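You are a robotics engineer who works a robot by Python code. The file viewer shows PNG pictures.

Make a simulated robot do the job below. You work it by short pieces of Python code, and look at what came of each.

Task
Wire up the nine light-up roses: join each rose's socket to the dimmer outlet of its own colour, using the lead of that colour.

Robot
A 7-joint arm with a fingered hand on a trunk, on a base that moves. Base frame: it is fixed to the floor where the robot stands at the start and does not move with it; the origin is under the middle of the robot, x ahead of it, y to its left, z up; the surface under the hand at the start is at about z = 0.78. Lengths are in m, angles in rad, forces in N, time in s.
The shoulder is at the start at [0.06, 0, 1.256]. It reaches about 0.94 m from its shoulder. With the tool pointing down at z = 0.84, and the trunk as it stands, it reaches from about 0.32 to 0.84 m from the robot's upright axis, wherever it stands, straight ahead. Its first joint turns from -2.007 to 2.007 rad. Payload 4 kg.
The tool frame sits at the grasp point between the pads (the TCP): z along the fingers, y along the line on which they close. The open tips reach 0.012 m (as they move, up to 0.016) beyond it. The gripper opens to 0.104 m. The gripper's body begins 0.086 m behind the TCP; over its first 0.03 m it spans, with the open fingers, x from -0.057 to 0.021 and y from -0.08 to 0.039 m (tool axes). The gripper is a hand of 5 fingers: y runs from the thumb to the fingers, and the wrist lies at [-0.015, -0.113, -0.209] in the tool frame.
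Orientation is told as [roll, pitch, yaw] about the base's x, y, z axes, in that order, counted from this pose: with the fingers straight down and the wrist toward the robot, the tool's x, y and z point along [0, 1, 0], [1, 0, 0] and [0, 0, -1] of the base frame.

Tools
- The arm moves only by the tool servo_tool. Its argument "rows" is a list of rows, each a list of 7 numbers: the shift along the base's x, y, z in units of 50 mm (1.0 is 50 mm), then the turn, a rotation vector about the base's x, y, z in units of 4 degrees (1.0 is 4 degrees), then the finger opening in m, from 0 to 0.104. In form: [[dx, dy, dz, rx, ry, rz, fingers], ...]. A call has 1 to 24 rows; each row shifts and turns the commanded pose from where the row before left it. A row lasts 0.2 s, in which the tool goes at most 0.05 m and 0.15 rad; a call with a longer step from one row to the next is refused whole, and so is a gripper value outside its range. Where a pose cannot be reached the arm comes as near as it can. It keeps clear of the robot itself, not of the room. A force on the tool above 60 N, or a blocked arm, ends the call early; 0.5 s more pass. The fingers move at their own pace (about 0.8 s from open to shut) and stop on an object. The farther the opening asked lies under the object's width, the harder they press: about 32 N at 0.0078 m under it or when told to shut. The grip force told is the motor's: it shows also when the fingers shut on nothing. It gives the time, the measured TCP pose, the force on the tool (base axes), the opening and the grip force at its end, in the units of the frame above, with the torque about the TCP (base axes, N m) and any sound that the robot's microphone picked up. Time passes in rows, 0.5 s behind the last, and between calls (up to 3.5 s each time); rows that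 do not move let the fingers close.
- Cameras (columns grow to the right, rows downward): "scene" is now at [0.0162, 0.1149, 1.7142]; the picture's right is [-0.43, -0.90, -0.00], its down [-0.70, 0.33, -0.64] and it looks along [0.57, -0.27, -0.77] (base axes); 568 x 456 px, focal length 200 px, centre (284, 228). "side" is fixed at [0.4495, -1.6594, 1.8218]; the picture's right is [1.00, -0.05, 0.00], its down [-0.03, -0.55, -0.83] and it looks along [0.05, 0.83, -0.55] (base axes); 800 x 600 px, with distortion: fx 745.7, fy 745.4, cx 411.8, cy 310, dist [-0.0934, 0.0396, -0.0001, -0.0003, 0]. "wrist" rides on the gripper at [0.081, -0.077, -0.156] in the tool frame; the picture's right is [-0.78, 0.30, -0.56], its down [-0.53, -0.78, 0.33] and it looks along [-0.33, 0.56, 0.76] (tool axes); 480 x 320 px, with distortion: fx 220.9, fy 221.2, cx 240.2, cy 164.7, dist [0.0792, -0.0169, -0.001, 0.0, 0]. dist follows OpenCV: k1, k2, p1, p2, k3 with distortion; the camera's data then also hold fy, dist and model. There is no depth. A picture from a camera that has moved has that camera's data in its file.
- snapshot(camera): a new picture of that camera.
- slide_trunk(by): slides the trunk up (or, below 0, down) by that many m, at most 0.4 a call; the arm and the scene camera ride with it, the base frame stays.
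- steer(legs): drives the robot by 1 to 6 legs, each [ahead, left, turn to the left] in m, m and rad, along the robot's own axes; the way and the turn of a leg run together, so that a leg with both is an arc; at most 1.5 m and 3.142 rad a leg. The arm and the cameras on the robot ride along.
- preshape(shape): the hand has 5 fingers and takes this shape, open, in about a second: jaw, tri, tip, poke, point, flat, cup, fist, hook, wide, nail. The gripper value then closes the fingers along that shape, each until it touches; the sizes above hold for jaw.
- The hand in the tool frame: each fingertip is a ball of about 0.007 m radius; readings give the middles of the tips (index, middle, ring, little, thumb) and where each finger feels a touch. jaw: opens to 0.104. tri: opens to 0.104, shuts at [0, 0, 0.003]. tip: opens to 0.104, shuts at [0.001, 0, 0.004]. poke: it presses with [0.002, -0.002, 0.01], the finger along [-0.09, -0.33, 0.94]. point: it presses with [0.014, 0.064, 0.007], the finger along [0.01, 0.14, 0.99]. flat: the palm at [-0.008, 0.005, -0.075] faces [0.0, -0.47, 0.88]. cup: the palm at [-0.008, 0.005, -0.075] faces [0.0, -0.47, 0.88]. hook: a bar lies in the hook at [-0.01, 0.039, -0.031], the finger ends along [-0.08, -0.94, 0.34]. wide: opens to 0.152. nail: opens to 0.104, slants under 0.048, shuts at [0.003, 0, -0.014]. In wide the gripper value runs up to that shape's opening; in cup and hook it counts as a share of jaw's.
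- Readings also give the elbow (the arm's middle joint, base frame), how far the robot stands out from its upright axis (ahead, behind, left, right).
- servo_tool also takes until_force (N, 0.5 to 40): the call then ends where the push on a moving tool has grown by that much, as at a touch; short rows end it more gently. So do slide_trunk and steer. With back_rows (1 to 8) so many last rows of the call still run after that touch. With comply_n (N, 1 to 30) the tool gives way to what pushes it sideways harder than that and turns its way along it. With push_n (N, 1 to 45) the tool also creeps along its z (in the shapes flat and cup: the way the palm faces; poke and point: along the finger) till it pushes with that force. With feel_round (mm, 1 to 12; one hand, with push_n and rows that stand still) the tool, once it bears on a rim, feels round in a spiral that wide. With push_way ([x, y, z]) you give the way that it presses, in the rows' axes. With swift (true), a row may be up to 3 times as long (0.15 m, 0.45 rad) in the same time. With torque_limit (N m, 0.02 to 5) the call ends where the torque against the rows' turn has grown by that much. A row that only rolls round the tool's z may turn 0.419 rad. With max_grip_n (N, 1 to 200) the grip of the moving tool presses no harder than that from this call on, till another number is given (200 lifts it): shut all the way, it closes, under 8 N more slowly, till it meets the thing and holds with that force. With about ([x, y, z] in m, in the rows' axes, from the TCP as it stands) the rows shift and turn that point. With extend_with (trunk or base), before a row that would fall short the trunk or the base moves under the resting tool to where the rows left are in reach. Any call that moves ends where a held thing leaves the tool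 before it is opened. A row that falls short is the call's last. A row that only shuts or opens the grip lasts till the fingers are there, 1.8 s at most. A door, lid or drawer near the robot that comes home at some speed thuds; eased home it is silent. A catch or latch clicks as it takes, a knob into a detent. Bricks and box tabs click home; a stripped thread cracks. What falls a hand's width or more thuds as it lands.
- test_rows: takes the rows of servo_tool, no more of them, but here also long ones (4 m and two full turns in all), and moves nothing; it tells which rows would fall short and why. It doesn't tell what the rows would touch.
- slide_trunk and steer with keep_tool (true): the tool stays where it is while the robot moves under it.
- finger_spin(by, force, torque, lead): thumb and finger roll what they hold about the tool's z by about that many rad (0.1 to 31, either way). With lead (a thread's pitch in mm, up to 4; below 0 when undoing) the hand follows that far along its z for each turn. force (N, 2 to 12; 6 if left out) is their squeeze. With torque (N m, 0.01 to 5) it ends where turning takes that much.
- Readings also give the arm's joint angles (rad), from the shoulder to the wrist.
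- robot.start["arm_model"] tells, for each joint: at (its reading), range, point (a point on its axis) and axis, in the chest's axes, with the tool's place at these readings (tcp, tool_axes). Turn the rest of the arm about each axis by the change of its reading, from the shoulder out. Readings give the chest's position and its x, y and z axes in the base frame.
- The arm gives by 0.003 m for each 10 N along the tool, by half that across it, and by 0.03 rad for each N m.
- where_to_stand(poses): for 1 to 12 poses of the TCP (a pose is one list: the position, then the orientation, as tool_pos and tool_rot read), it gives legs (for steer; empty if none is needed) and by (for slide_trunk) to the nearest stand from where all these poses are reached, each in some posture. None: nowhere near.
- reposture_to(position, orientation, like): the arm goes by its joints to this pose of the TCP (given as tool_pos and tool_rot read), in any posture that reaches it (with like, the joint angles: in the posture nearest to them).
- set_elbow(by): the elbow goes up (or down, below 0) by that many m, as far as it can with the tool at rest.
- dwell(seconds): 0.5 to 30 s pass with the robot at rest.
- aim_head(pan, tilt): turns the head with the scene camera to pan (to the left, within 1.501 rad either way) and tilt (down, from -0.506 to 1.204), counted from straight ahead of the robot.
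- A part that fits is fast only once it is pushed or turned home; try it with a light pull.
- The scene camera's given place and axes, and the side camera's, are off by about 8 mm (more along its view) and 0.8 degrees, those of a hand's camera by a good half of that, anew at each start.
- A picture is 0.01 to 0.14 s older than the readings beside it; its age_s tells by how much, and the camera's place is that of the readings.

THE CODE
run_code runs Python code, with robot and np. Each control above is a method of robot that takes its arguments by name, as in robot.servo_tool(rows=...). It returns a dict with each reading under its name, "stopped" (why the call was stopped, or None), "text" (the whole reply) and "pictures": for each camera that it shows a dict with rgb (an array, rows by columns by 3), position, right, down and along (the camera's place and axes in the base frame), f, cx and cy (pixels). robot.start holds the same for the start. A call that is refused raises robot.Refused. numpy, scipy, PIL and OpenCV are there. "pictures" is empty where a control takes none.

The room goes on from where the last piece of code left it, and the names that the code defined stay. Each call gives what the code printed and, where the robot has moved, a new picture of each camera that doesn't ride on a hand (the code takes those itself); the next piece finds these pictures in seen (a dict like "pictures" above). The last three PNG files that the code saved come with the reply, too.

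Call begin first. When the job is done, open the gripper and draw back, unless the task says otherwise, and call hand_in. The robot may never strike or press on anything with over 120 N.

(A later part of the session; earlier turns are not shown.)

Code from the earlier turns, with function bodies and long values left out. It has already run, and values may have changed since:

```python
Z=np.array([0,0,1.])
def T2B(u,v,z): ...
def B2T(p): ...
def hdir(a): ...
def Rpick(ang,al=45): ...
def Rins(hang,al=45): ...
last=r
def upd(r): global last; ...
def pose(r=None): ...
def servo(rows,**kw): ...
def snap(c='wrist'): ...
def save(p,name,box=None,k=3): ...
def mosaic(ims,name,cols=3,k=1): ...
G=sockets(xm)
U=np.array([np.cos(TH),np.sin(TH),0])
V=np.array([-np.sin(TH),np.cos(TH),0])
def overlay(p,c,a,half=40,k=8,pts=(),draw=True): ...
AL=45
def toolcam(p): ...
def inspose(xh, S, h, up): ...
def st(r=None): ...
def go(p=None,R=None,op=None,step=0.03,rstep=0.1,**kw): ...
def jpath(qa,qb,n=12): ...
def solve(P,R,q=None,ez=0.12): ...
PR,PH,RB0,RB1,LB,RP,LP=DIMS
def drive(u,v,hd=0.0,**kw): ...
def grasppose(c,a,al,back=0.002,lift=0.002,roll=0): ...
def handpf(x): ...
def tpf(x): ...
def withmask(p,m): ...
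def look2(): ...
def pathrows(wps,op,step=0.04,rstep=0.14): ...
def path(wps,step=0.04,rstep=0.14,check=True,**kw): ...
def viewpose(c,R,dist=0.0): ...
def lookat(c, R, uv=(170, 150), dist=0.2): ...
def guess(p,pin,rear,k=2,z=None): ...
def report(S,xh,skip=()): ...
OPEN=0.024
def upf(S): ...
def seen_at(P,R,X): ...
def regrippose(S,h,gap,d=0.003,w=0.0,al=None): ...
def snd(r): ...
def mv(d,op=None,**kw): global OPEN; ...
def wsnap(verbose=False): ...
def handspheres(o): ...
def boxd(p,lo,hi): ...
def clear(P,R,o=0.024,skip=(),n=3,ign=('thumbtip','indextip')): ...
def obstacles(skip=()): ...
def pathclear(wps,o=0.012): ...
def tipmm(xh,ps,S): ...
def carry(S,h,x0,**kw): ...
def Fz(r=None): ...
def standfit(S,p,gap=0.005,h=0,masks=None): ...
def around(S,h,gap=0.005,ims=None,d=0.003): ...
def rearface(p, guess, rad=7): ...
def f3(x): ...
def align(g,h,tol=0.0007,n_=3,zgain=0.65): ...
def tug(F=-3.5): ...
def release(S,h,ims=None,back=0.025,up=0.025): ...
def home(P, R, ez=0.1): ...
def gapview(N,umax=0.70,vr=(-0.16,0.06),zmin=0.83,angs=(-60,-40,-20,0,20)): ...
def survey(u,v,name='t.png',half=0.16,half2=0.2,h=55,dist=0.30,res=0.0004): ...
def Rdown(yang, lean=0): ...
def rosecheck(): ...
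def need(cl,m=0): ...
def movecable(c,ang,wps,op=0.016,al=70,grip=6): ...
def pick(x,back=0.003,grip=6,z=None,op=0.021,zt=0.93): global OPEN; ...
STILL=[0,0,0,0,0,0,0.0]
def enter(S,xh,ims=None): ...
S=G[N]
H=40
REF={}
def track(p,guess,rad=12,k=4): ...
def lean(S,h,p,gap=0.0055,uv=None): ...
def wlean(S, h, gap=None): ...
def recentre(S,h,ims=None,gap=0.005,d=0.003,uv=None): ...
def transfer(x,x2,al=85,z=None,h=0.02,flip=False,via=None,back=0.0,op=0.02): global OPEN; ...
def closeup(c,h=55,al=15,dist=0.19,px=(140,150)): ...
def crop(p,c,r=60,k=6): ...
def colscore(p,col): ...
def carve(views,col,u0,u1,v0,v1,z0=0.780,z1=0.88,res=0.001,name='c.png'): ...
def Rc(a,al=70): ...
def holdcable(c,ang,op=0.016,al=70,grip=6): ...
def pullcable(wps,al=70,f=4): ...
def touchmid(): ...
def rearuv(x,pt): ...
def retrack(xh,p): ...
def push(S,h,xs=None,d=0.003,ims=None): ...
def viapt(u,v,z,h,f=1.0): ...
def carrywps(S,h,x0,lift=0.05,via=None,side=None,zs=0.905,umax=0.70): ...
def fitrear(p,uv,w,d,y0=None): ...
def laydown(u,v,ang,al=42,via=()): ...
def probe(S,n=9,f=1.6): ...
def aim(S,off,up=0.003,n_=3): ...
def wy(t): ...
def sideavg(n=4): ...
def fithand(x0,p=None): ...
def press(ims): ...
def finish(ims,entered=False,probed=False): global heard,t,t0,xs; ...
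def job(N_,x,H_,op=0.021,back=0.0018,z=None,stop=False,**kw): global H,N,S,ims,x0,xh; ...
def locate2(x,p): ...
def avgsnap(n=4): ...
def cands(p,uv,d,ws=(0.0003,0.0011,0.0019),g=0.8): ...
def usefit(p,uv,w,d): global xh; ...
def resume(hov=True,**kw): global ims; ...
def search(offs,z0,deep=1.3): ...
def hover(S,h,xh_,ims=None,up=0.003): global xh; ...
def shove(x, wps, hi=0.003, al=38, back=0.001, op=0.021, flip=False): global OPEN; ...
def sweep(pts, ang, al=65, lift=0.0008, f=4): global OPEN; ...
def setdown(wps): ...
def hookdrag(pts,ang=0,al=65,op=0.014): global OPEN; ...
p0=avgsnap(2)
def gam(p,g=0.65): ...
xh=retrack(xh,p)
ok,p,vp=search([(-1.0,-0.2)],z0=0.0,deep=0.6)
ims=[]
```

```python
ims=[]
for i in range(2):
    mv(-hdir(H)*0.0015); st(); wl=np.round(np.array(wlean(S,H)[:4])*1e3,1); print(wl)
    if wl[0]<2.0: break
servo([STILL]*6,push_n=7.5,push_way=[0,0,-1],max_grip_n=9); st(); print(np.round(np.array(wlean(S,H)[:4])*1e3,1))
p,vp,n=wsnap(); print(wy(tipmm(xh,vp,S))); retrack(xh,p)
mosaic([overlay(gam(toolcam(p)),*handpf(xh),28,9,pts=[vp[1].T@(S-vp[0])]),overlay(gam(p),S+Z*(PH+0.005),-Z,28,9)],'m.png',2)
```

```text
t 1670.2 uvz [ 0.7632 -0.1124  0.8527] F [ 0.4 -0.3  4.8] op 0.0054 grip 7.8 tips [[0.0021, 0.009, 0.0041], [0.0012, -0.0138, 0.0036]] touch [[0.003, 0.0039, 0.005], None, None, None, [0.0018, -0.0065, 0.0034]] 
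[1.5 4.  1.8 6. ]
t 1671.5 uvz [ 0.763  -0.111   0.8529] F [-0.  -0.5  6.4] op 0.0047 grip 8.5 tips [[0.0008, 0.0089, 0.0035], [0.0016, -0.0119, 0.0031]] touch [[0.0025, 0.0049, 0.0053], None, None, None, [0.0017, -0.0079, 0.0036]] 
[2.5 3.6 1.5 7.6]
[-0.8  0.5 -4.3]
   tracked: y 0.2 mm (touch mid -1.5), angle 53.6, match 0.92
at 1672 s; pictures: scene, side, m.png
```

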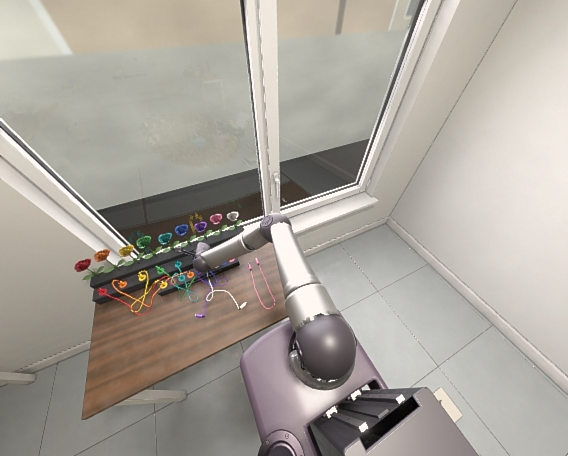

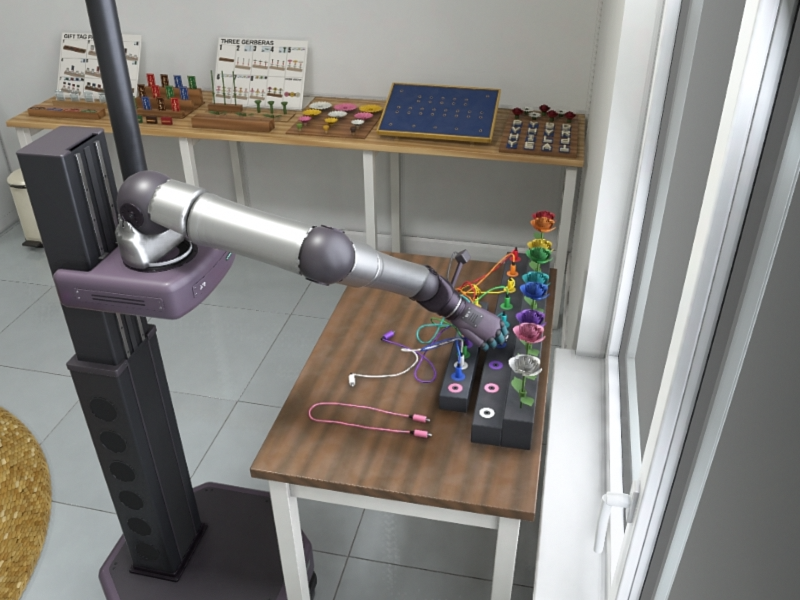

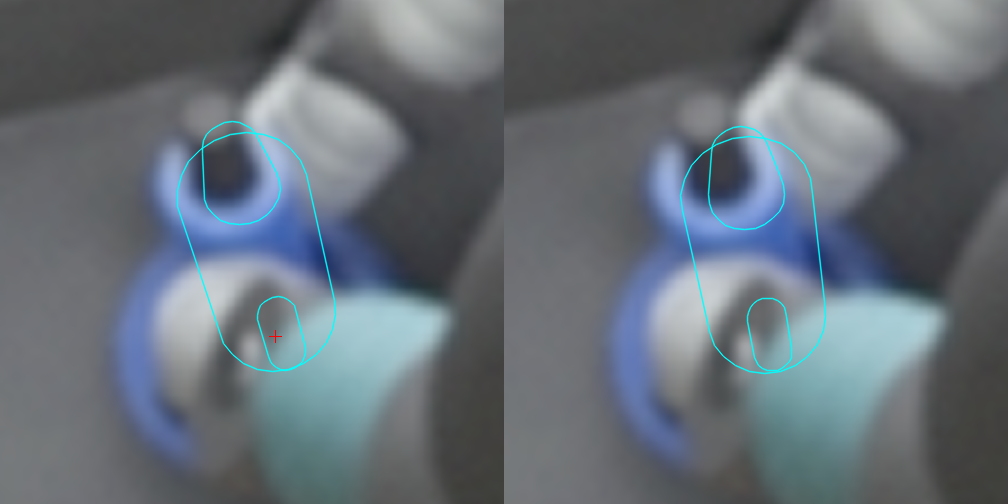

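```python
pt=toolcam(p); uv,sc=track(pt,REF['uv'],rad=8); REF['im']=pt['rgb'].astype(np.float32); REF['uv']=uv
resume(hov=False,entered=True)
```

```text
lean w,y deg [3.  1.7] match 0.88
   pinch off by w,y,z [ 4.  -1.2  1.8]
   pinch off by w,y,z [ 0.2 -0.3  0.5]
   rear face off axis 4.3, off pinch 3.0, pinch y 0.1, gap 2.1 mm; match 0.92
   rear face off axis 1.9, off pinch 2.2, pinch y 0.1, gap 2.8 mm; match 0.88
   rear face off axis -0.5, off pinch 1.6, pinch y -0.1, gap 2.9 mm; match 0.82
t 1677.2 uvz [ 0.7616 -0.111   0.8545] F [0.8 0.4 0.2] op 0.0052 grip 8.5 tips [[0.001, 0.0091, 0.0041], [0.0001, -0.0115, 0.0032]] touch [[0.0015, 0.0055, 0.0047], None, None, None, [0.0011, -0.0069, 0.004]] 
push (mm over seated/N/lean mm(Fw,Fy)): 3.8/2.0/-0.6(0.6,0.1), 3.7/5.8/0.0(-0.4,-0.4), 2.6/9.1/-1.6(-0.4,-0.2), 2.1/9.9/-1.0(-0.7,-0.1), -1.3/8.7/1.0(-1.1,-0.6) SNAP, -1.7/7.8/0.3(-0.7,-0.2), -1.1/8.8/0.1(-1.4,-0.5), -1.2/10.2/0.3(-1.6,-1.1), -1.4/12.1/0.3(-1.8,-0.9), -1.6/14.3/0.2(-2.3,-0.7) ['heard: snap']
t 1686.9 uvz [ 0.7625 -0.1124  0.8479] F [-1.8 -1.6 14.3] op 0.0032 grip 20.4 tips [[0.0021, 0.0079, 0.0032], [-0.0001, -0.012, 0.0024]] touch [[0.0029, 0.0035, 0.0056], None, None, None, [0.0014, -0.0073, 0.0046]] 
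pose error [0.0032 0.    ]
DONE 14 ('r', 'blue')
at 1691 s; pictures: scene, side, m.png
```

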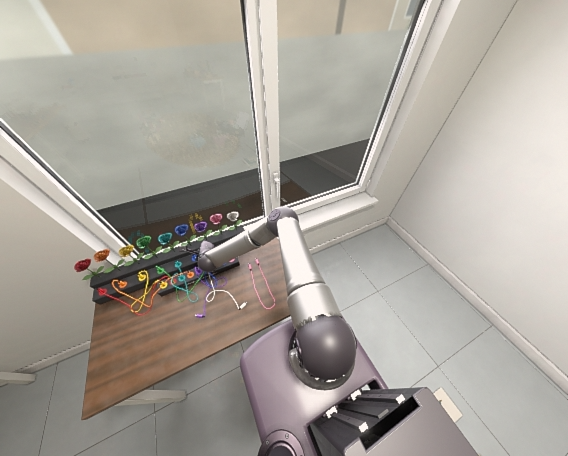

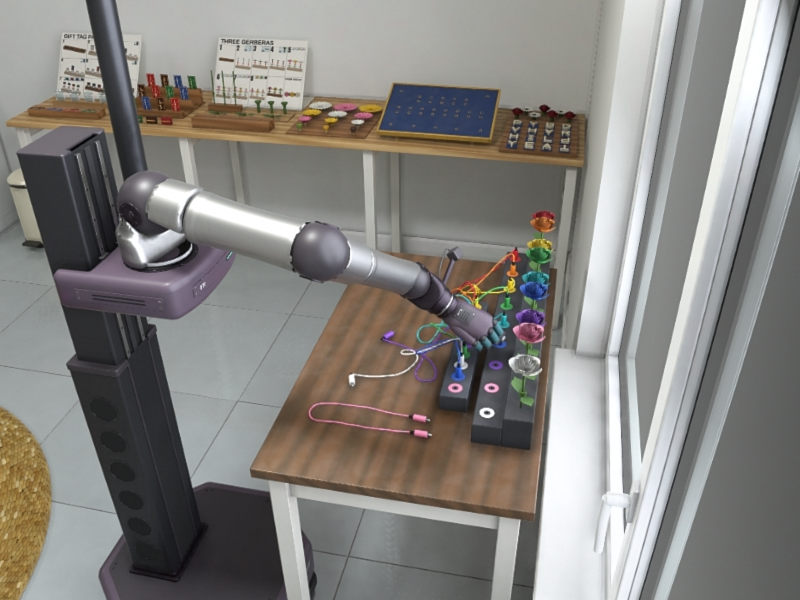

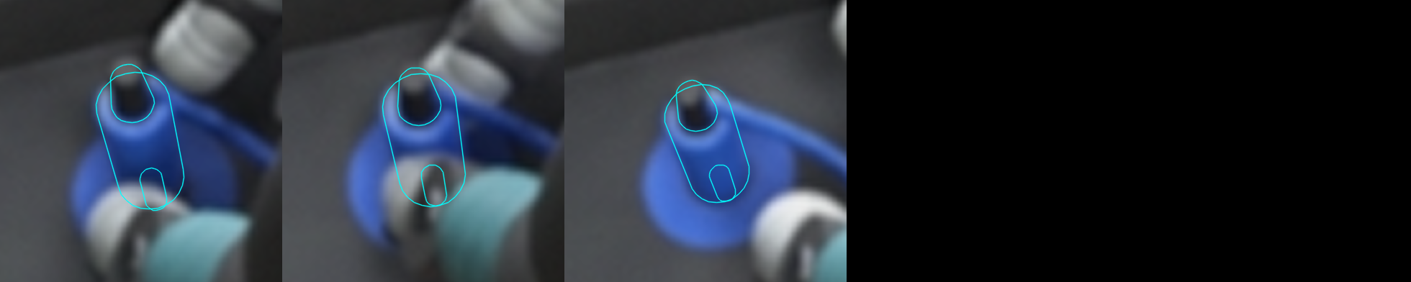

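```python
go(pose()[0]-U*0.02-V*0.01+Z*0.05); st()
go(T2B(0.62,-0.20,0.97),Rins(55,15),rstep=0.14,step=0.045)
r=upd(robot.set_elbow(by=0.3)); print(r['joint angles'],r['elbow'])
drive(0.02,-0.30)
p=survey(0.58,-0.13,half=0.2,half2=0.2,res=0.0005); save(p,'w.png')
```

```text
t 1692.1 uvz [ 0.7295 -0.141   0.9178] F [-0.4 -0.   0.1] op 0.027 grip 0.1 tips [[-0.0005, 0.0213, 0.0042], [-0.0006, -0.0205, 0.0024]] touch None 
pose error [0.0056 0.0025]
[-0.354, 0.859, 0.171, 1.89, 1.283, -0.579, -0.271] [0.2959, -0.3832, 1.4879]
base (array([ 0.0176, -0.3058]), np.float64(-0.0003412135374559755)) None
at 1698 s; pictures: scene, side, t.png, w.png
```

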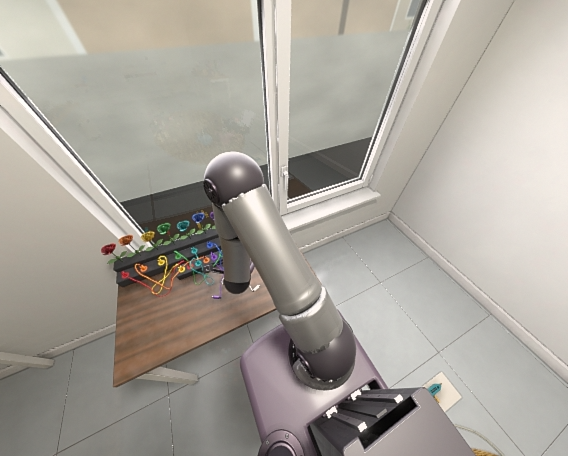

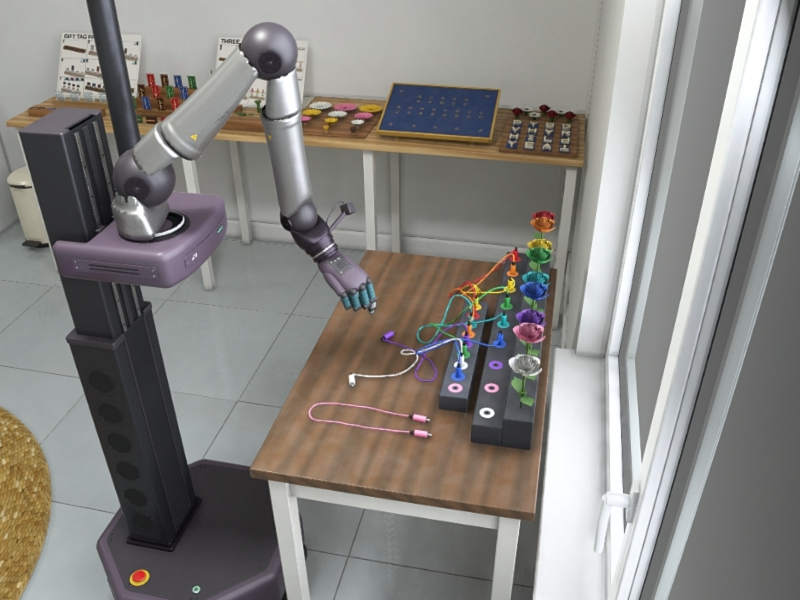

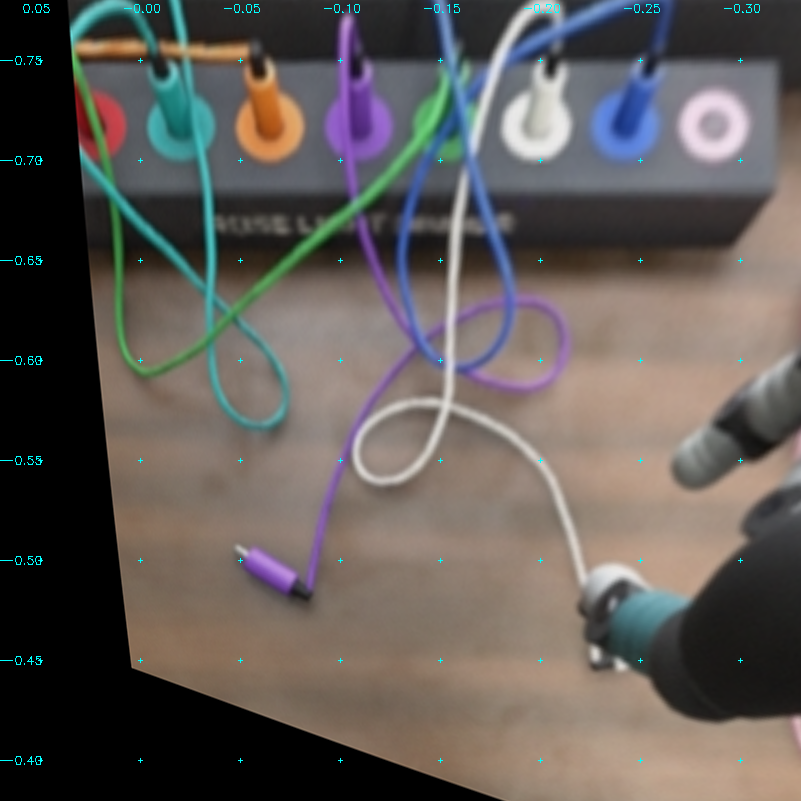

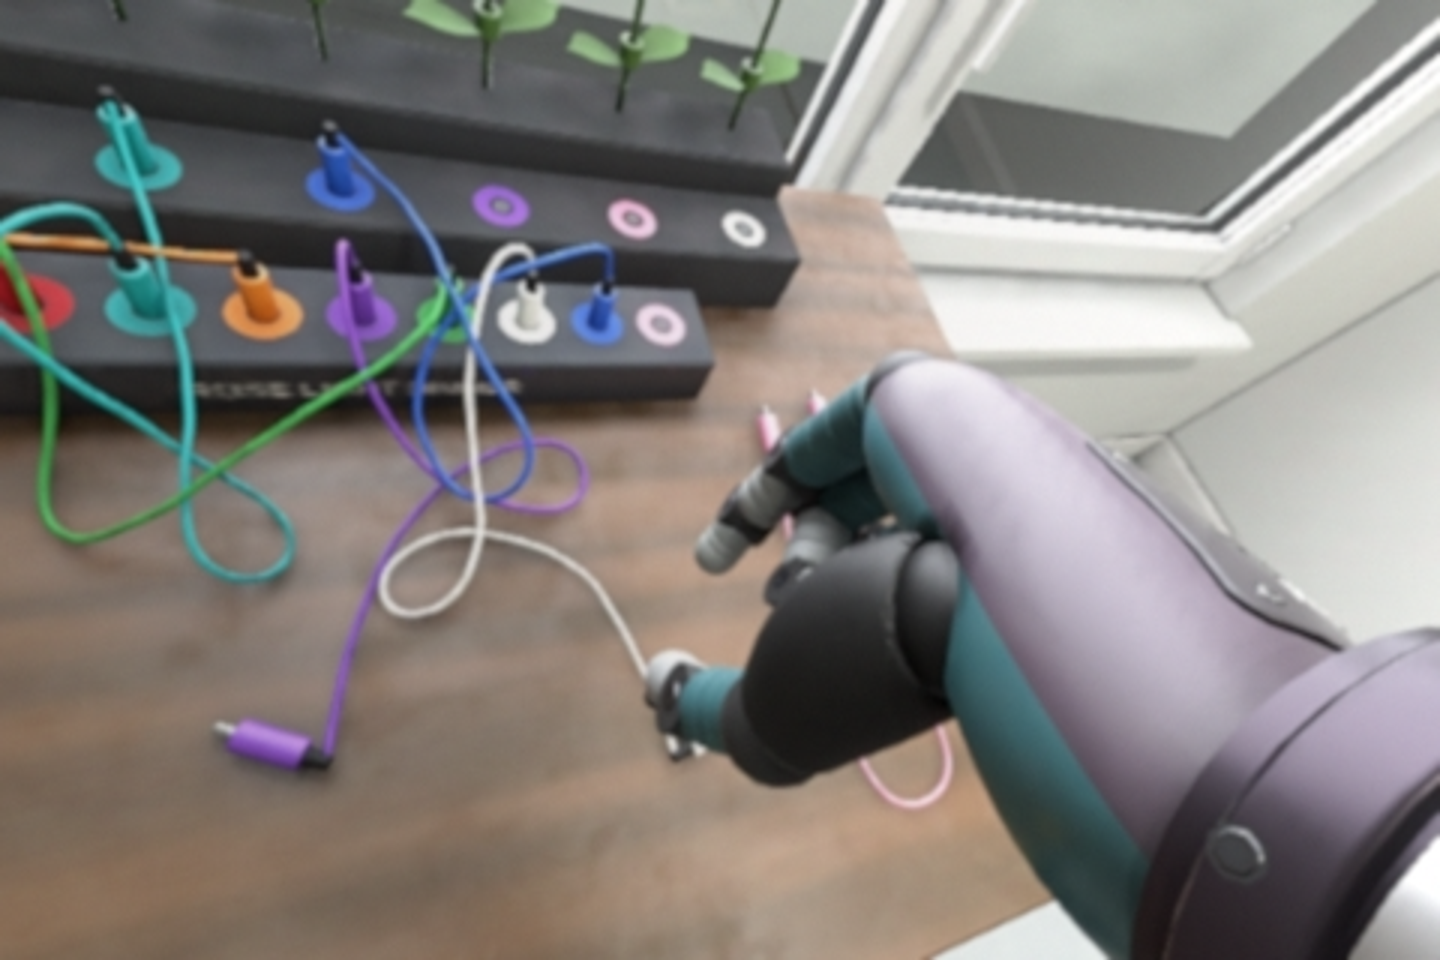

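```python
p=survey(0.52,-0.07,half=0.06,half2=0.06,res=0.0002,dist=0.27)
x=locate2([0.493,-0.065,57],p)
Sp=G[('r','purple')]; x_=[0.002,0.001,0.003,38,0]
P0,R0=grasppose(*tpf(x),AL,back=0.0018,lift=0.001)
viaP=[(T2B(0.49,-0.07,0.905),R0,0.03),(T2B(0.495,-0.09,0.915),Rpick(0,AL),0.03),(T2B(0.51,-0.13,0.92),Rpick(-65,AL),0.03),(T2B(0.56,-0.20,0.935),Rins(58,AL),0.035),(T2B(0.66,-0.23,0.945),Rins(58,AL),0.035)]
w=[(np.r_[P0[:2],0.93],R0),(P0,R0)]+[v_[:2] for v_ in viaP]+[inspose(x_,Sp-hdir(58)*0.036,58,0.018),inspose(x_,Sp,58,-0.01)]
rows=pathrows(w,OPEN,0.2,0.6); print(len(rows)); print(robot.test_rows(rows=rows[:24])['text'][:400])
print(pathclear(w[2:-1]),clear(*w[-1],0.02,n=4))
```

```text
located [ 0.494  -0.0661 58.7427] [ 0.4921 -0.0646 59.3043] -> [ 0.4933 -0.0656 58.9393]
15
would fall short: row 15 (row 15: the arm is stretched; short by 0.035 m and 0.0 rad; the last pose is in reach with the trunk moved by -0.05 m; with extend_with the robot looks for a place from which the rows are in reach)
fingertips at the last pose, as now bent (base frame): [[0.682, -0.363, 0.831], [0.652, -0.407, 0.853], [0.638, -0.407, 0.866], [0.629, -0.406, 0.874], [0.7, -0.386, 0.861]]
(31, 'thumbtip', 'd-blue') [(7, 'indextip', 'rosefront'), (8, 'thumbtip', 'rosefront'), (10, 'indexDIP', 'roseback'), (12, 'indexPIP', 'roseback')]
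at 1699 s; pictures: scene, side, t.png
```

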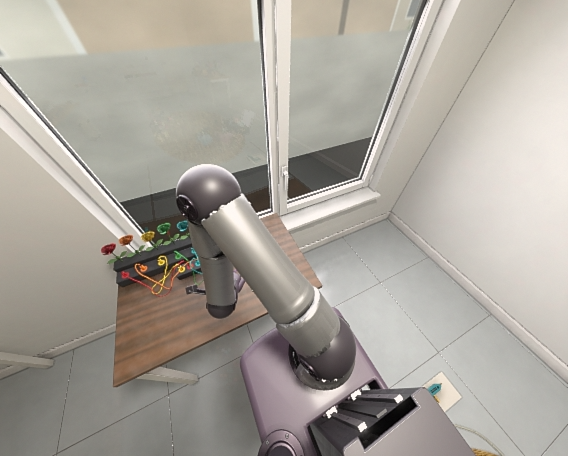

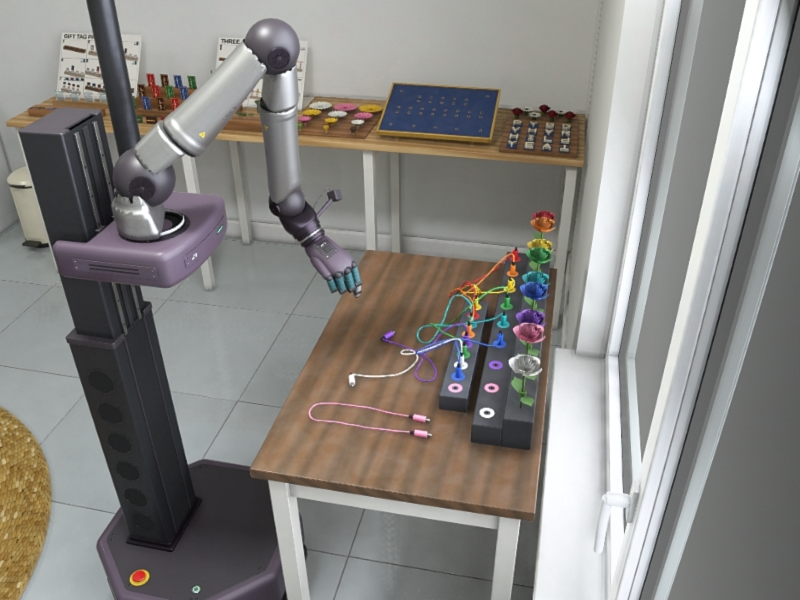

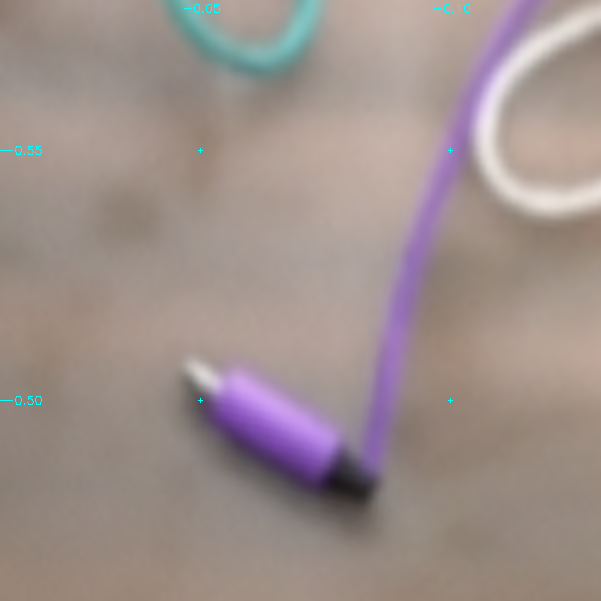

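```python
print({k:v for k,v in last.items() if 'chest' in k or 'trunk' in k})
drive(0.07,-0.32)
p=survey(0.53,-0.07,half=0.07,half2=0.06,res=0.0002,dist=0.27)
x=locate2(x,p); P0,R0=grasppose(*tpf(x),AL,back=0.0018,lift=0.001); viaP[0]=(T2B(0.49,-0.07,0.905),R0,0.03)
w=[(np.r_[P0[:2],0.93],R0),(P0,R0)]+[v_[:2] for v_ in viaP]+[inspose(x_,Sp-hdir(58)*0.036,58,0.018),inspose(x_,Sp,58,-0.015)]
rows=pathrows(w,OPEN,0.12,0.4); print(len(rows)); print(robot.test_rows(rows=rows[:24])['text'][:400])
```

```text
{'trunk travel left (down, up)': [-0.842, 0.148], 'chest position': [-0.0566, -0.2992, 1.2619], 'chest axes': [[0.968, -0.2509, -0.0013], [0.2509, 0.968, -0.0013], [0.0015, 0.0009, 1.0]]}
base (array([ 0.0726, -0.3181]), np.float64(0.0006587864625440254)) None
located [ 0.4946 -0.0588 45.809 ] [ 0.5016 -0.0596 42.0291] -> [ 0.497  -0.0591 44.486 ]
24
would fall short: row 5, 6, 7, 8, 9, 10, 11, 12, 13, 14, 15, 16, 17 (row 5: joint 5 at its end (1 is at the shoulder); short by 0.007 m and 0.227 rad; another posture of the arm reaches the last pose; with extend_with the robot looks for a place from which the rows are in reach)
fingertips at the last pose, as now bent (base frame): [[0.685, -0.367, 0.827], [0.65, -0.406, 0.85], [0.635, -0.403, 0.
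at 1706 s; pictures: scene, side, t.png
```

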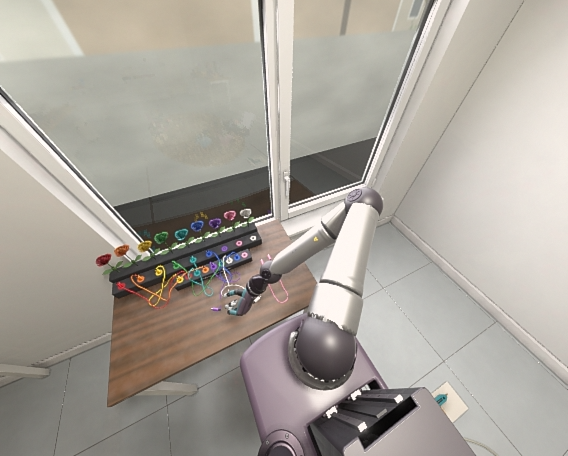

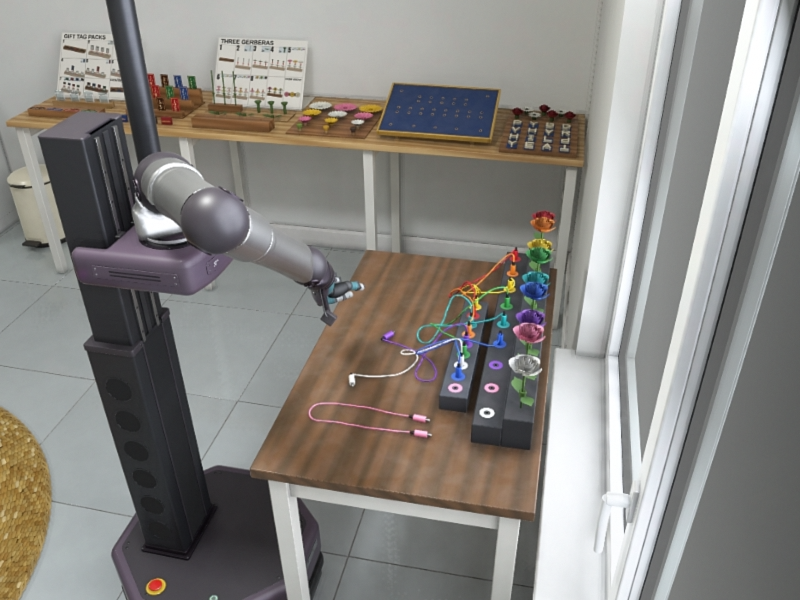

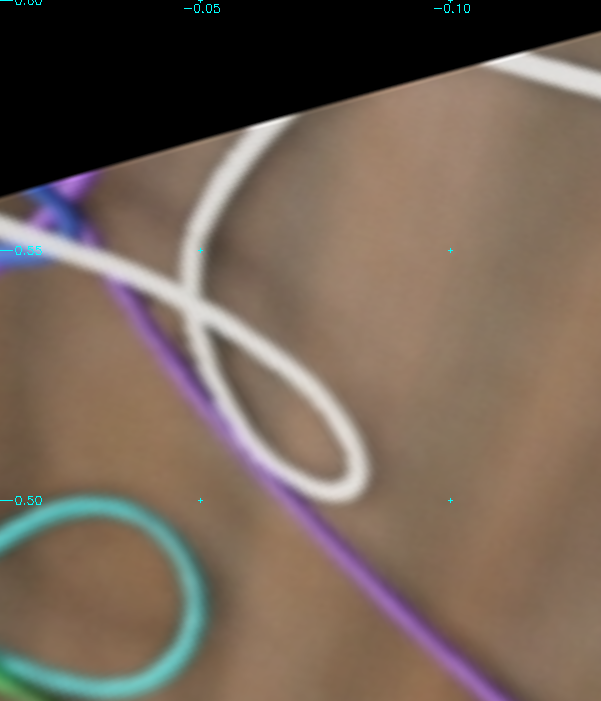

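```python
import types,dis
use={}
for k,f in list(globals().items()):
    if isinstance(f,types.FunctionType):
        def walk(co):
            for i in dis.get_instructions(co):
                if i.opname=='LOAD_GLOBAL': use.setdefault(i.argval,set()).add(k)
            for c_ in co.co_consts:
                if isinstance(c_,types.CodeType): walk(c_)
        walk(f.__code__)
print({k:sorted(v)[:5] for k,v in use.items() if k in globals() and not callable(globals()[k]) and not isinstance(globals()[k],types.ModuleType)})
print(last['tool_pos'],last['tool_rot'],last['wrist_force'],last['joint angles'],last['stopped'],snd(last))
```

```text
{'R0': ['R2rpy', 'rpy2R'], 'AP': ['fk'], 'AA': ['fk'], 'q0': ['fk'], 'AM': ['fk'], 'TA': ['fk'], 'QR': ['ik', 'ik2'], 'U': ['B2T', 'T2B', 'carve', 'finish', 'hdir'], 'V': ['B2T', 'T2B', 'carve', 'hdir', 'rectify'], 'Z': ['Rins', 'Rpick', 'T2B', 'aim', 'ax3'], 'last': ['Fz', 'basepose', 'chestT', 'drive', 'enter'], 'robot': ['drive', 'enter', 'home', 'path', 'probe'], 'OPEN': ['closeup', 'descend_close', 'goto', 'home', 'hookdrag'], 'HAND': ['findring'], 'order_d': ['sockets'], 'order_r': ['sockets'], 'TH': ['basepose', 'drive', 'run'], 'CAL': ['run'], 'obs': ['run'], 'CT': ['fixw', 'run'], 'CRT': ['fixw', 'run'], 'xm': ['fixw'], 'names': ['refine'], 'G': ['gapview', 'job', 'obstacles', 'refine'], 'S1': ['fixs'], 'PH': ['f', 'f3', 'fithand', 'fitplug', 'fitrgb'], 'PR': ['fitplug', 'fitrgb', 'overlay', 'tableplug'], 'ZT': ['pickpose', 'tableplug'], 'AL': ['descend_close', 'inspose', 'job', 'pick', 'pickpose'], 'NP': ['handpfN', 'pickpose'], 'CT2': ['gapview', 'handspheres', 'seen_at', 'toolcam', 'vispose'], 'CRT2': ['handspheres', 'seen_at', 'toolcam', 'vispose', 'wsnap'], 'TP': ['align', 'around', 'descend_close', 'grasppose', 'handpf'],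 'W45': ['descend_close', 'handpf', 'handpfN', 'handpfT', 'pick'], 'Yt': ['handpf', 'handpfN', 'handpfT'], 'C0': ['fixc'], 'C1': ['fixc'], 'LB': ['fitrgb'], 'RB1': ['fitrgb'], 'RB0': ['fitrgb'], 'LP': ['inspose', 'tipof'], 'ZA': ['guess', 'laydown', 'survey', 'tpf'], 'HAND2': ['locate', 'locate2'], 'THUMB': ['fithand', 'inhand'], 'XN0': ['inhandN'], 'XNS': ['inhandN'], 'THUMBN': ['inhandN'], 'A45': ['descend_close', 'handpfT', 'pick'], 'DIMS': ['fitm'], 'sh': ['look2'], 'xh': ['aim', 'finish', 'hover', 'job', 'look2'], 'W0': ['lookat', 'seen_at'], 'STILL': ['enter', 'press', 'push', 'shove', 'transfer'], 'HD': ['seen_at'], 'DONE': ['finish', 'obstacles', 'wsnap'], 'PRI': ['fithand'], 'REF': ['fithand', 'retrack', 'track', 'usefit'], 'H': ['f3', 'finish', 'job', 'press', 'resume'], 'S': ['f3', 'finish', 'job', 'press', 'resume'], 'S0': ['rosecheck'], 't0': ['finish'], 't': ['finish'], 'heard': ['finish'], 'N': ['finish', 'job'], 'x0': ['job'], 'ims': ['job', 'resume']}
[0.387, -0.2407, 0.9483] [-1.087, 0.734, 2.616] [0.0, 0.6, -0.3] [0.848, 1.375, 0.834, 2.234, 2.3, -0.117, -0.047] None []
at 1706 s; pictures: none, as the robot has not moved
```

```python
R0=np.array([[0,1,0],[1,0,0],[0,0,-1.]])
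P,R=pose(); pa=jpath(last['joint angles'],last['joint angles'],2)[0]; print(P,pa[0],np.abs(R-pa[1]).max())
print(B2T(P),clear(P,R,OPEN,ign=()))
s=snap('side'); save(s,'s.png',k=1.5)
```

```text
[ 0.387  -0.2407  0.9483] [ 0.387  -0.2398  0.9482] 0.00033054696492468283
[ 0.4353 -0.135   0.9483] [(140, 'indexPIP', 'table'), (143, 'indexDIP', 'table'), (147, 'indextip', 'table')]
at 1706 s; pictures: s.png
```

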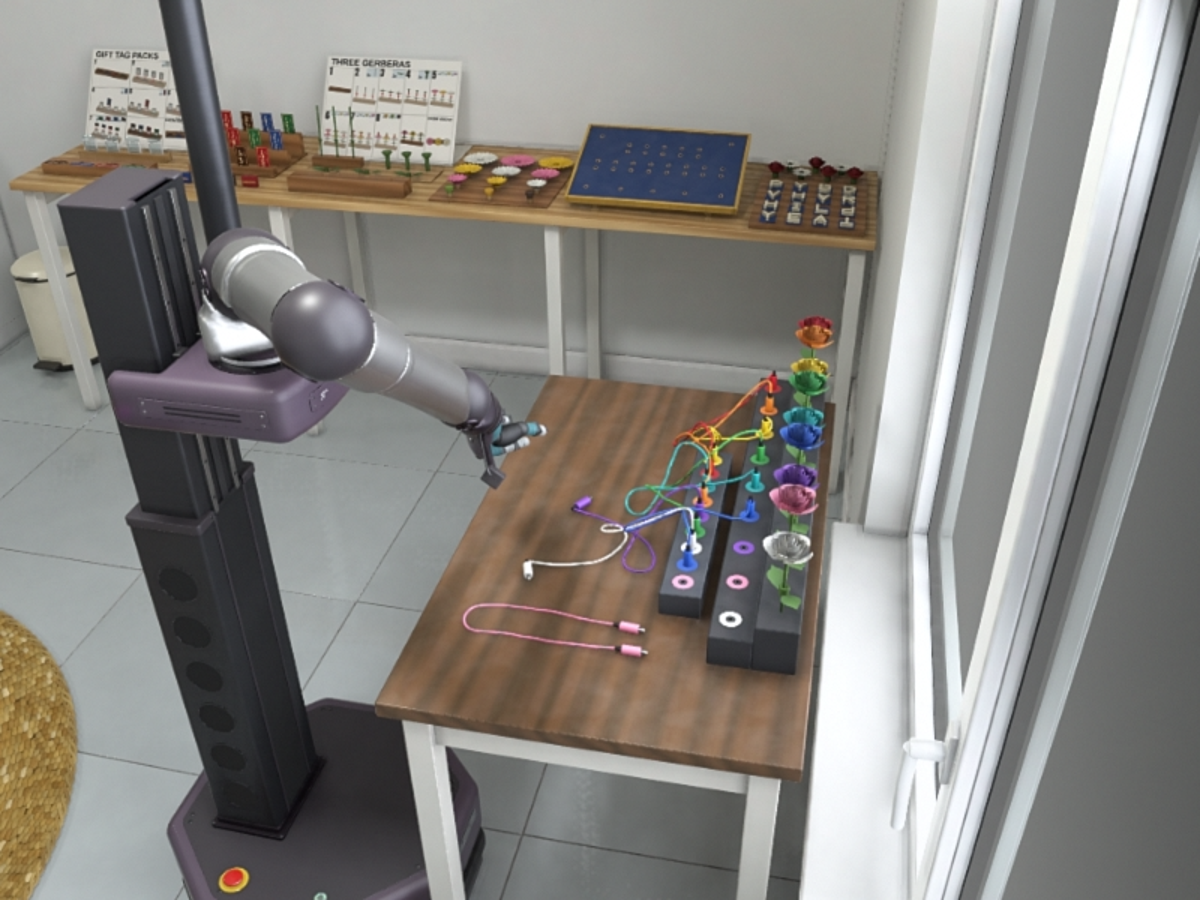

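```python
go(pose()[0]+Z*0.04)
home(T2B(0.50,-0.17,1.0),Rins(55,15))
r=upd(robot.set_elbow(by=0.3)); print(r['joint angles'],r['elbow'])
p=survey(0.53,-0.07,half=0.07,half2=0.06,res=0.0002,dist=0.27)
x=locate2([0.493,-0.065,57],p); Pg,Rg=grasppose(*tpf(x),AL,back=0.0018,lift=0.001); viaP[0]=(T2B(0.49,-0.07,0.905),Rg,0.03)
w=[(np.r_[Pg[:2],0.93],Rg),(Pg,Rg)]+[v_[:2] for v_ in viaP]+[inspose(x_,Sp-hdir(58)*0.036,58,0.018),inspose(x_,Sp,58,-0.015)]
rows=pathrows(w,OPEN,0.12,0.4); print(len(rows)); print(robot.test_rows(rows=rows[:24])['text'][:400])
```

```text
reposture [ 0.45  1.28  1.17  2.29  0.94 -1.48 -0.47] 0.0 (141, 'indextip', 'table')
None [0.454, 1.316, 1.189, 2.286, 0.925, -1.511, -0.489]
[-0.316, 0.672, 0.298, 2.29, 1.129, -0.731, 0.005] [0.267, -0.3297, 1.5367]
located [ 0.4943 -0.0659 58.1132] [ 0.4934 -0.0659 54.1843] -> [ 0.494  -0.0659 56.7381]
25
would fall short: row 15, 16, 17, 18, 19, 20, 21, 22, 23, 24 (row 15: the arm would meet the robot's body; short by 0.005 m and 0.14 rad; another posture of the arm reaches the last pose; with extend_with the robot looks for a place from which the rows are in reach)
fingertips at the last pose, as now bent (base frame): [[0.679, -0.415, 0.873], [0.633, -0.423, 0.908], [0.618, -0.433, 0.906], [0.60
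at 1713 s; pictures: scene, side, t.png
```

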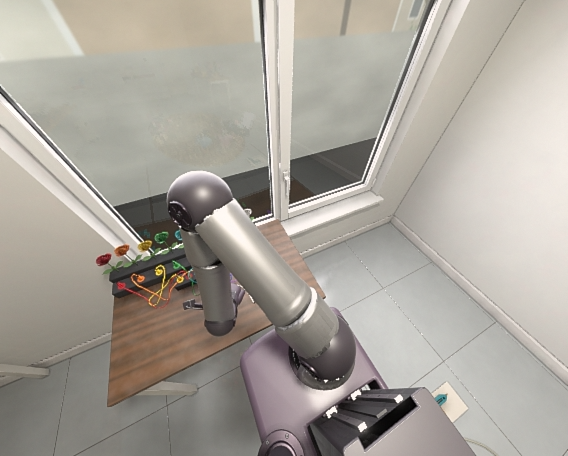

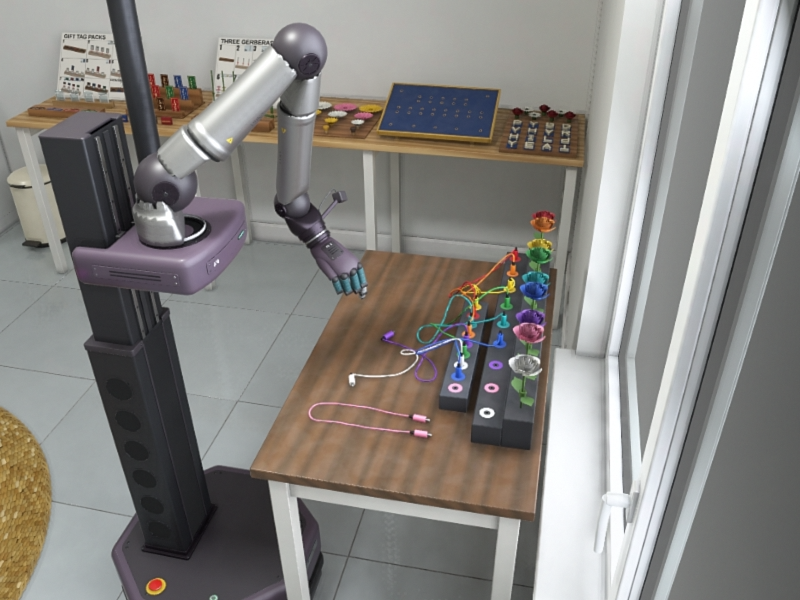

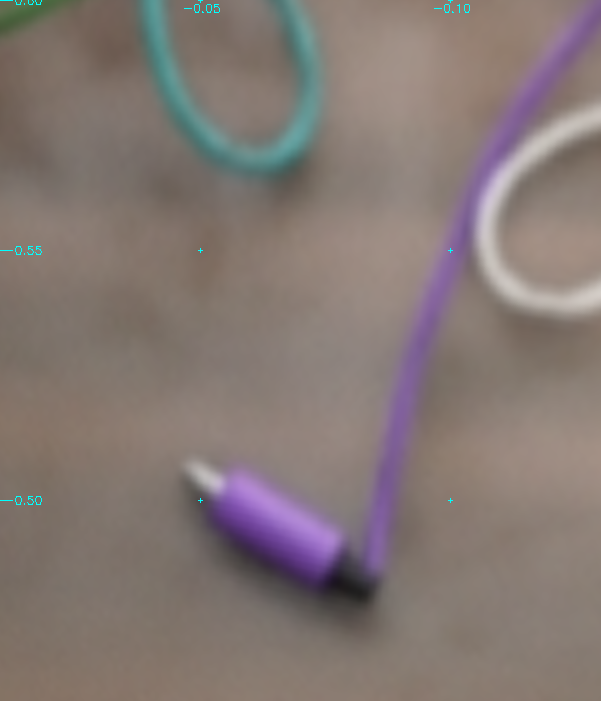

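```python
drive(0.02,-0.29)
p=survey(0.53,-0.07,half=0.07,half2=0.06,res=0.0002,dist=0.27)
x=locate2(x,p); Pg,Rg=grasppose(*tpf(x),AL,back=0.0018,lift=0.001)
viaP=[(T2B(0.495,-0.07,0.905),Rg,0.03),(T2B(0.51,-0.085,0.915),Rpick(0,AL),0.03),(T2B(0.525,-0.12,0.92),Rpick(-60,AL),0.03),(T2B(0.57,-0.20,0.935),Rins(58,AL),0.035),(T2B(0.66,-0.23,0.945),Rins(58,AL),0.035)]
w=[(np.r_[Pg[:2],0.93],Rg),(Pg,Rg)]+[v_[:2] for v_ in viaP]+[inspose(x_,Sp-hdir(58)*0.036,58,0.018),inspose(x_,Sp,58,-0.015)]
rows=pathrows(w,OPEN,0.15,0.45); print(len(rows)); print(robot.test_rows(rows=rows[:24])['text'][:400])
print(solve(*w[-1]))
```

```text
base (array([ 0.0228, -0.2918]), np.float64(0.00565878646254403)) None
located [ 0.4946 -0.0659 58.6918] [ 0.4926 -0.0649 59.0126] -> [ 0.4939 -0.0656 58.8041]
23
would fall short: row 13, 14, 15, 16, 17, 18, 19, 20, 21, 22, 23 (row 13: joint 5 at its end (1 is at the shoulder); short by 0.008 m and 0.209 rad; another posture of the arm reaches the last pose; with extend_with the robot looks for a place from which the rows are in reach)
fingertips at the last pose, as now bent (base frame): [[0.706, -0.391, 0.84], [0.661, -0.399, 0.874], [0.645, -0.409, 0.8
(array([-0.0544,  1.437 ,  0.0329,  1.2153, -0.0821, -0.4008,  0.9253]), np.float64(2.744937392951324e-06))
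at 1716 s; pictures: scene, side, t.png
```

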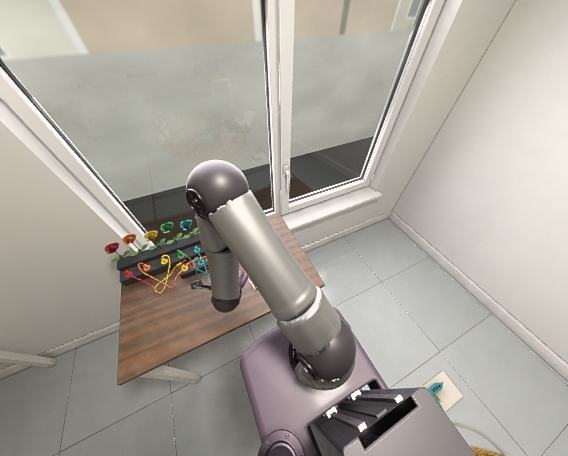

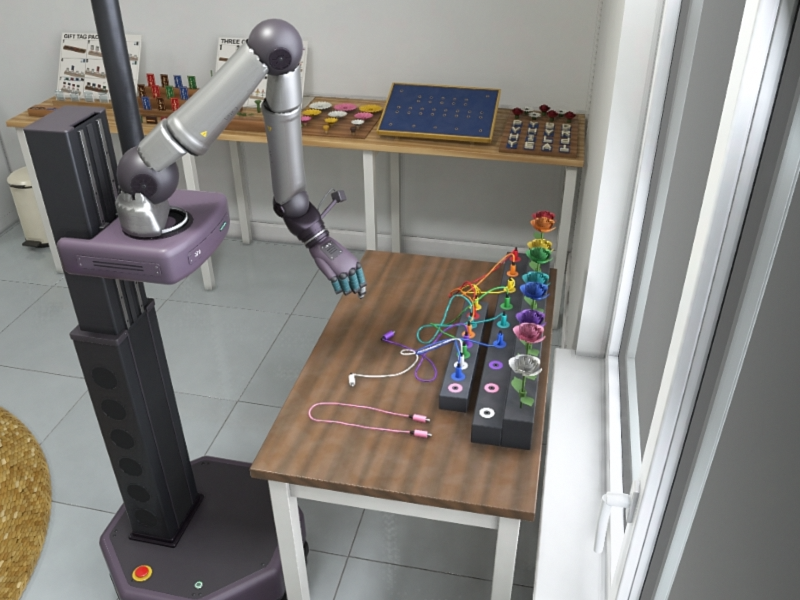

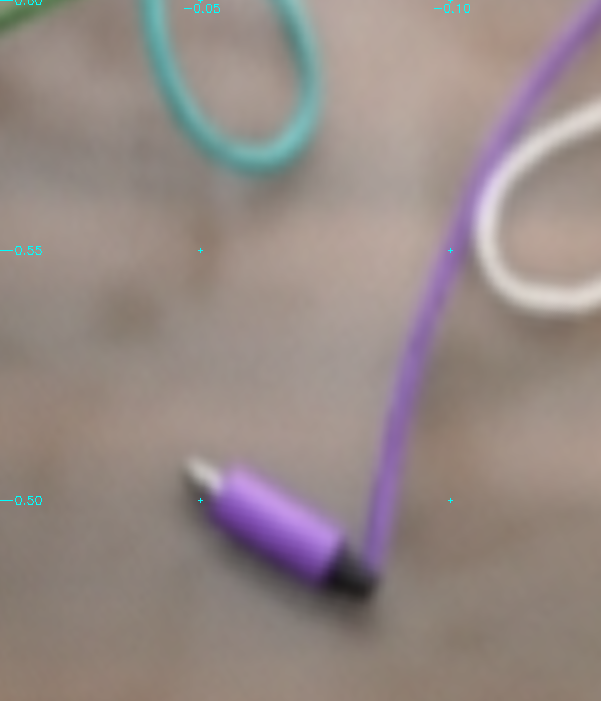

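```python
def tryvia(via,Pg,Rg,S_,h):
    w=[(np.r_[Pg[:2],0.93],Rg),(Pg,Rg)]+[v_[:2] for v_ in via]+[inspose(x_,S_-hdir(h)*0.036,h,0.018),inspose(x_,S_,h,-0.015)]
    rows=pathrows(w,OPEN,0.15,0.45); return len(rows),robot.test_rows(rows=rows[:24])['text'].split('\n')[0][:170]
VV={}
for a1,a2 in ((50,50),(60,55),(60,65),(70,70)):
    VV[a1,a2]=[(T2B(0.495,-0.07,0.905),Rg,0.03),(T2B(0.505,-0.08,0.92),Rpick(15,a1),0.03),(T2B(0.52,-0.11,0.925),Rpick(-45,a2),0.03),(T2B(0.57,-0.20,0.935),Rins(58,AL),0.035),(T2B(0.66,-0.23,0.945),Rins(58,AL),0.035)]
    print(a1,a2,tryvia(VV[a1,a2],Pg,Rg,Sp,58))
```

```text
50 50 (22, 'would fall short: row 13, 14, 15, 16, 17, 18, 19, 20, 21, 22 (row 13: joint 5 at its end (1 is at the shoulder); short by 0.007 m and 0.209 rad; another posture of the ar')
60 55 (21, 'would fall short: row 14, 15, 16, 17, 18, 19, 20, 21 (row 14: joint 5, 7 at its end (1 is at the shoulder); short by 0.011 m and 0.332 rad; another posture of the arm rea')
60 65 (21, 'would fall short: row 14, 15, 16, 17, 18, 19, 20, 21 (row 14: joint 5, 7 at its end (1 is at the shoulder); short by 0.005 m and 0.192 rad; another posture of the arm rea')
70 70 (22, 'would fall short: row 15, 16, 17, 18, 19, 20, 21, 22 (row 15: joint 5, 7 at its end (1 is at the shoulder); short by 0.002 m and 0.087 rad; another posture of the arm rea')
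at 1716 s; pictures: scene, side
```

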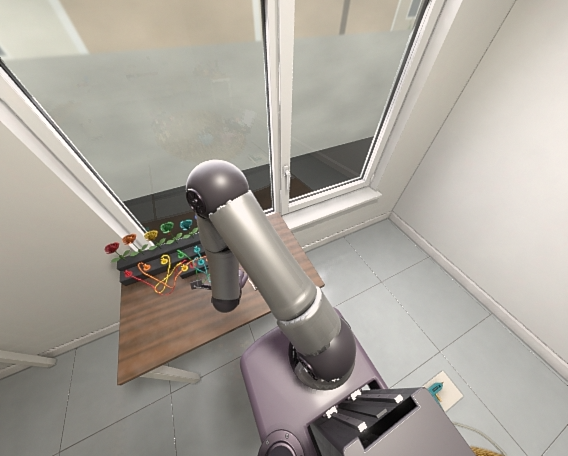

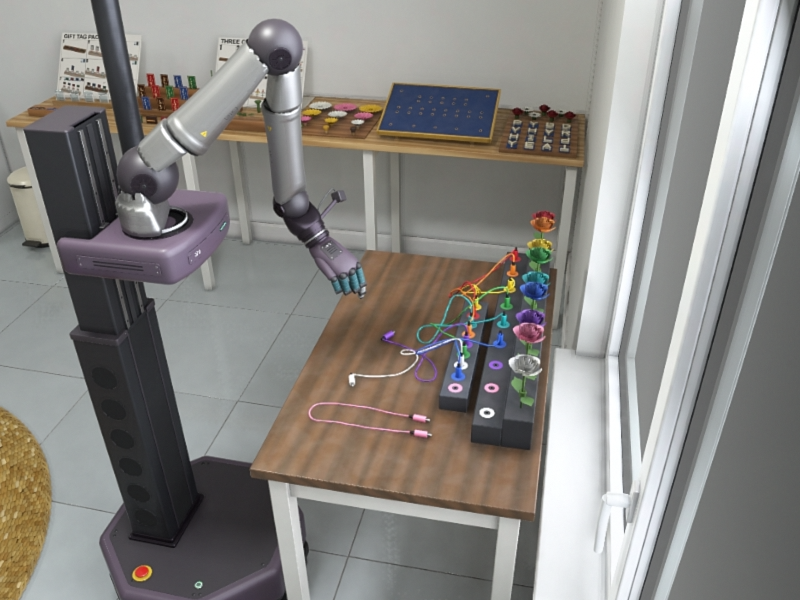

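```python
go(T2B(0.50,-0.12,1.0))
Ph=np.r_[Pg[:2],0.99]
print(solve(Ph,Rg,q=[0.05,1.5,-0.06,1.3,-2.0,-1.2,-0.8]))
home(Ph,Rg)
VV[35,35]=viaP
for k_ in VV: print(k_,tryvia(VV[k_],Pg,Rg,Sp,58))
```

```text
(array([ 0.5379,  1.2224,  0.7514,  1.7582, -2.6326, -0.7407, -0.3353]), np.float64(2.7273421931532462e-06))
reposture [-0.7   1.28 -0.84  1.76 -1.33 -1.83 -0.79] 0.0 (125, 'indextip', 'roses')
None [-0.674, 1.255, -0.803, 1.761, -1.354, -1.792, -0.799]
(50, 50) (16, 'every row is in reach')
(60, 55) (15, 'every row is in reach')
(60, 65) (15, 'every row is in reach')
(70, 70) (16, 'every row is in reach')
(35, 35) (17, 'every row is in reach')
at 1721 s; pictures: scene, side
```

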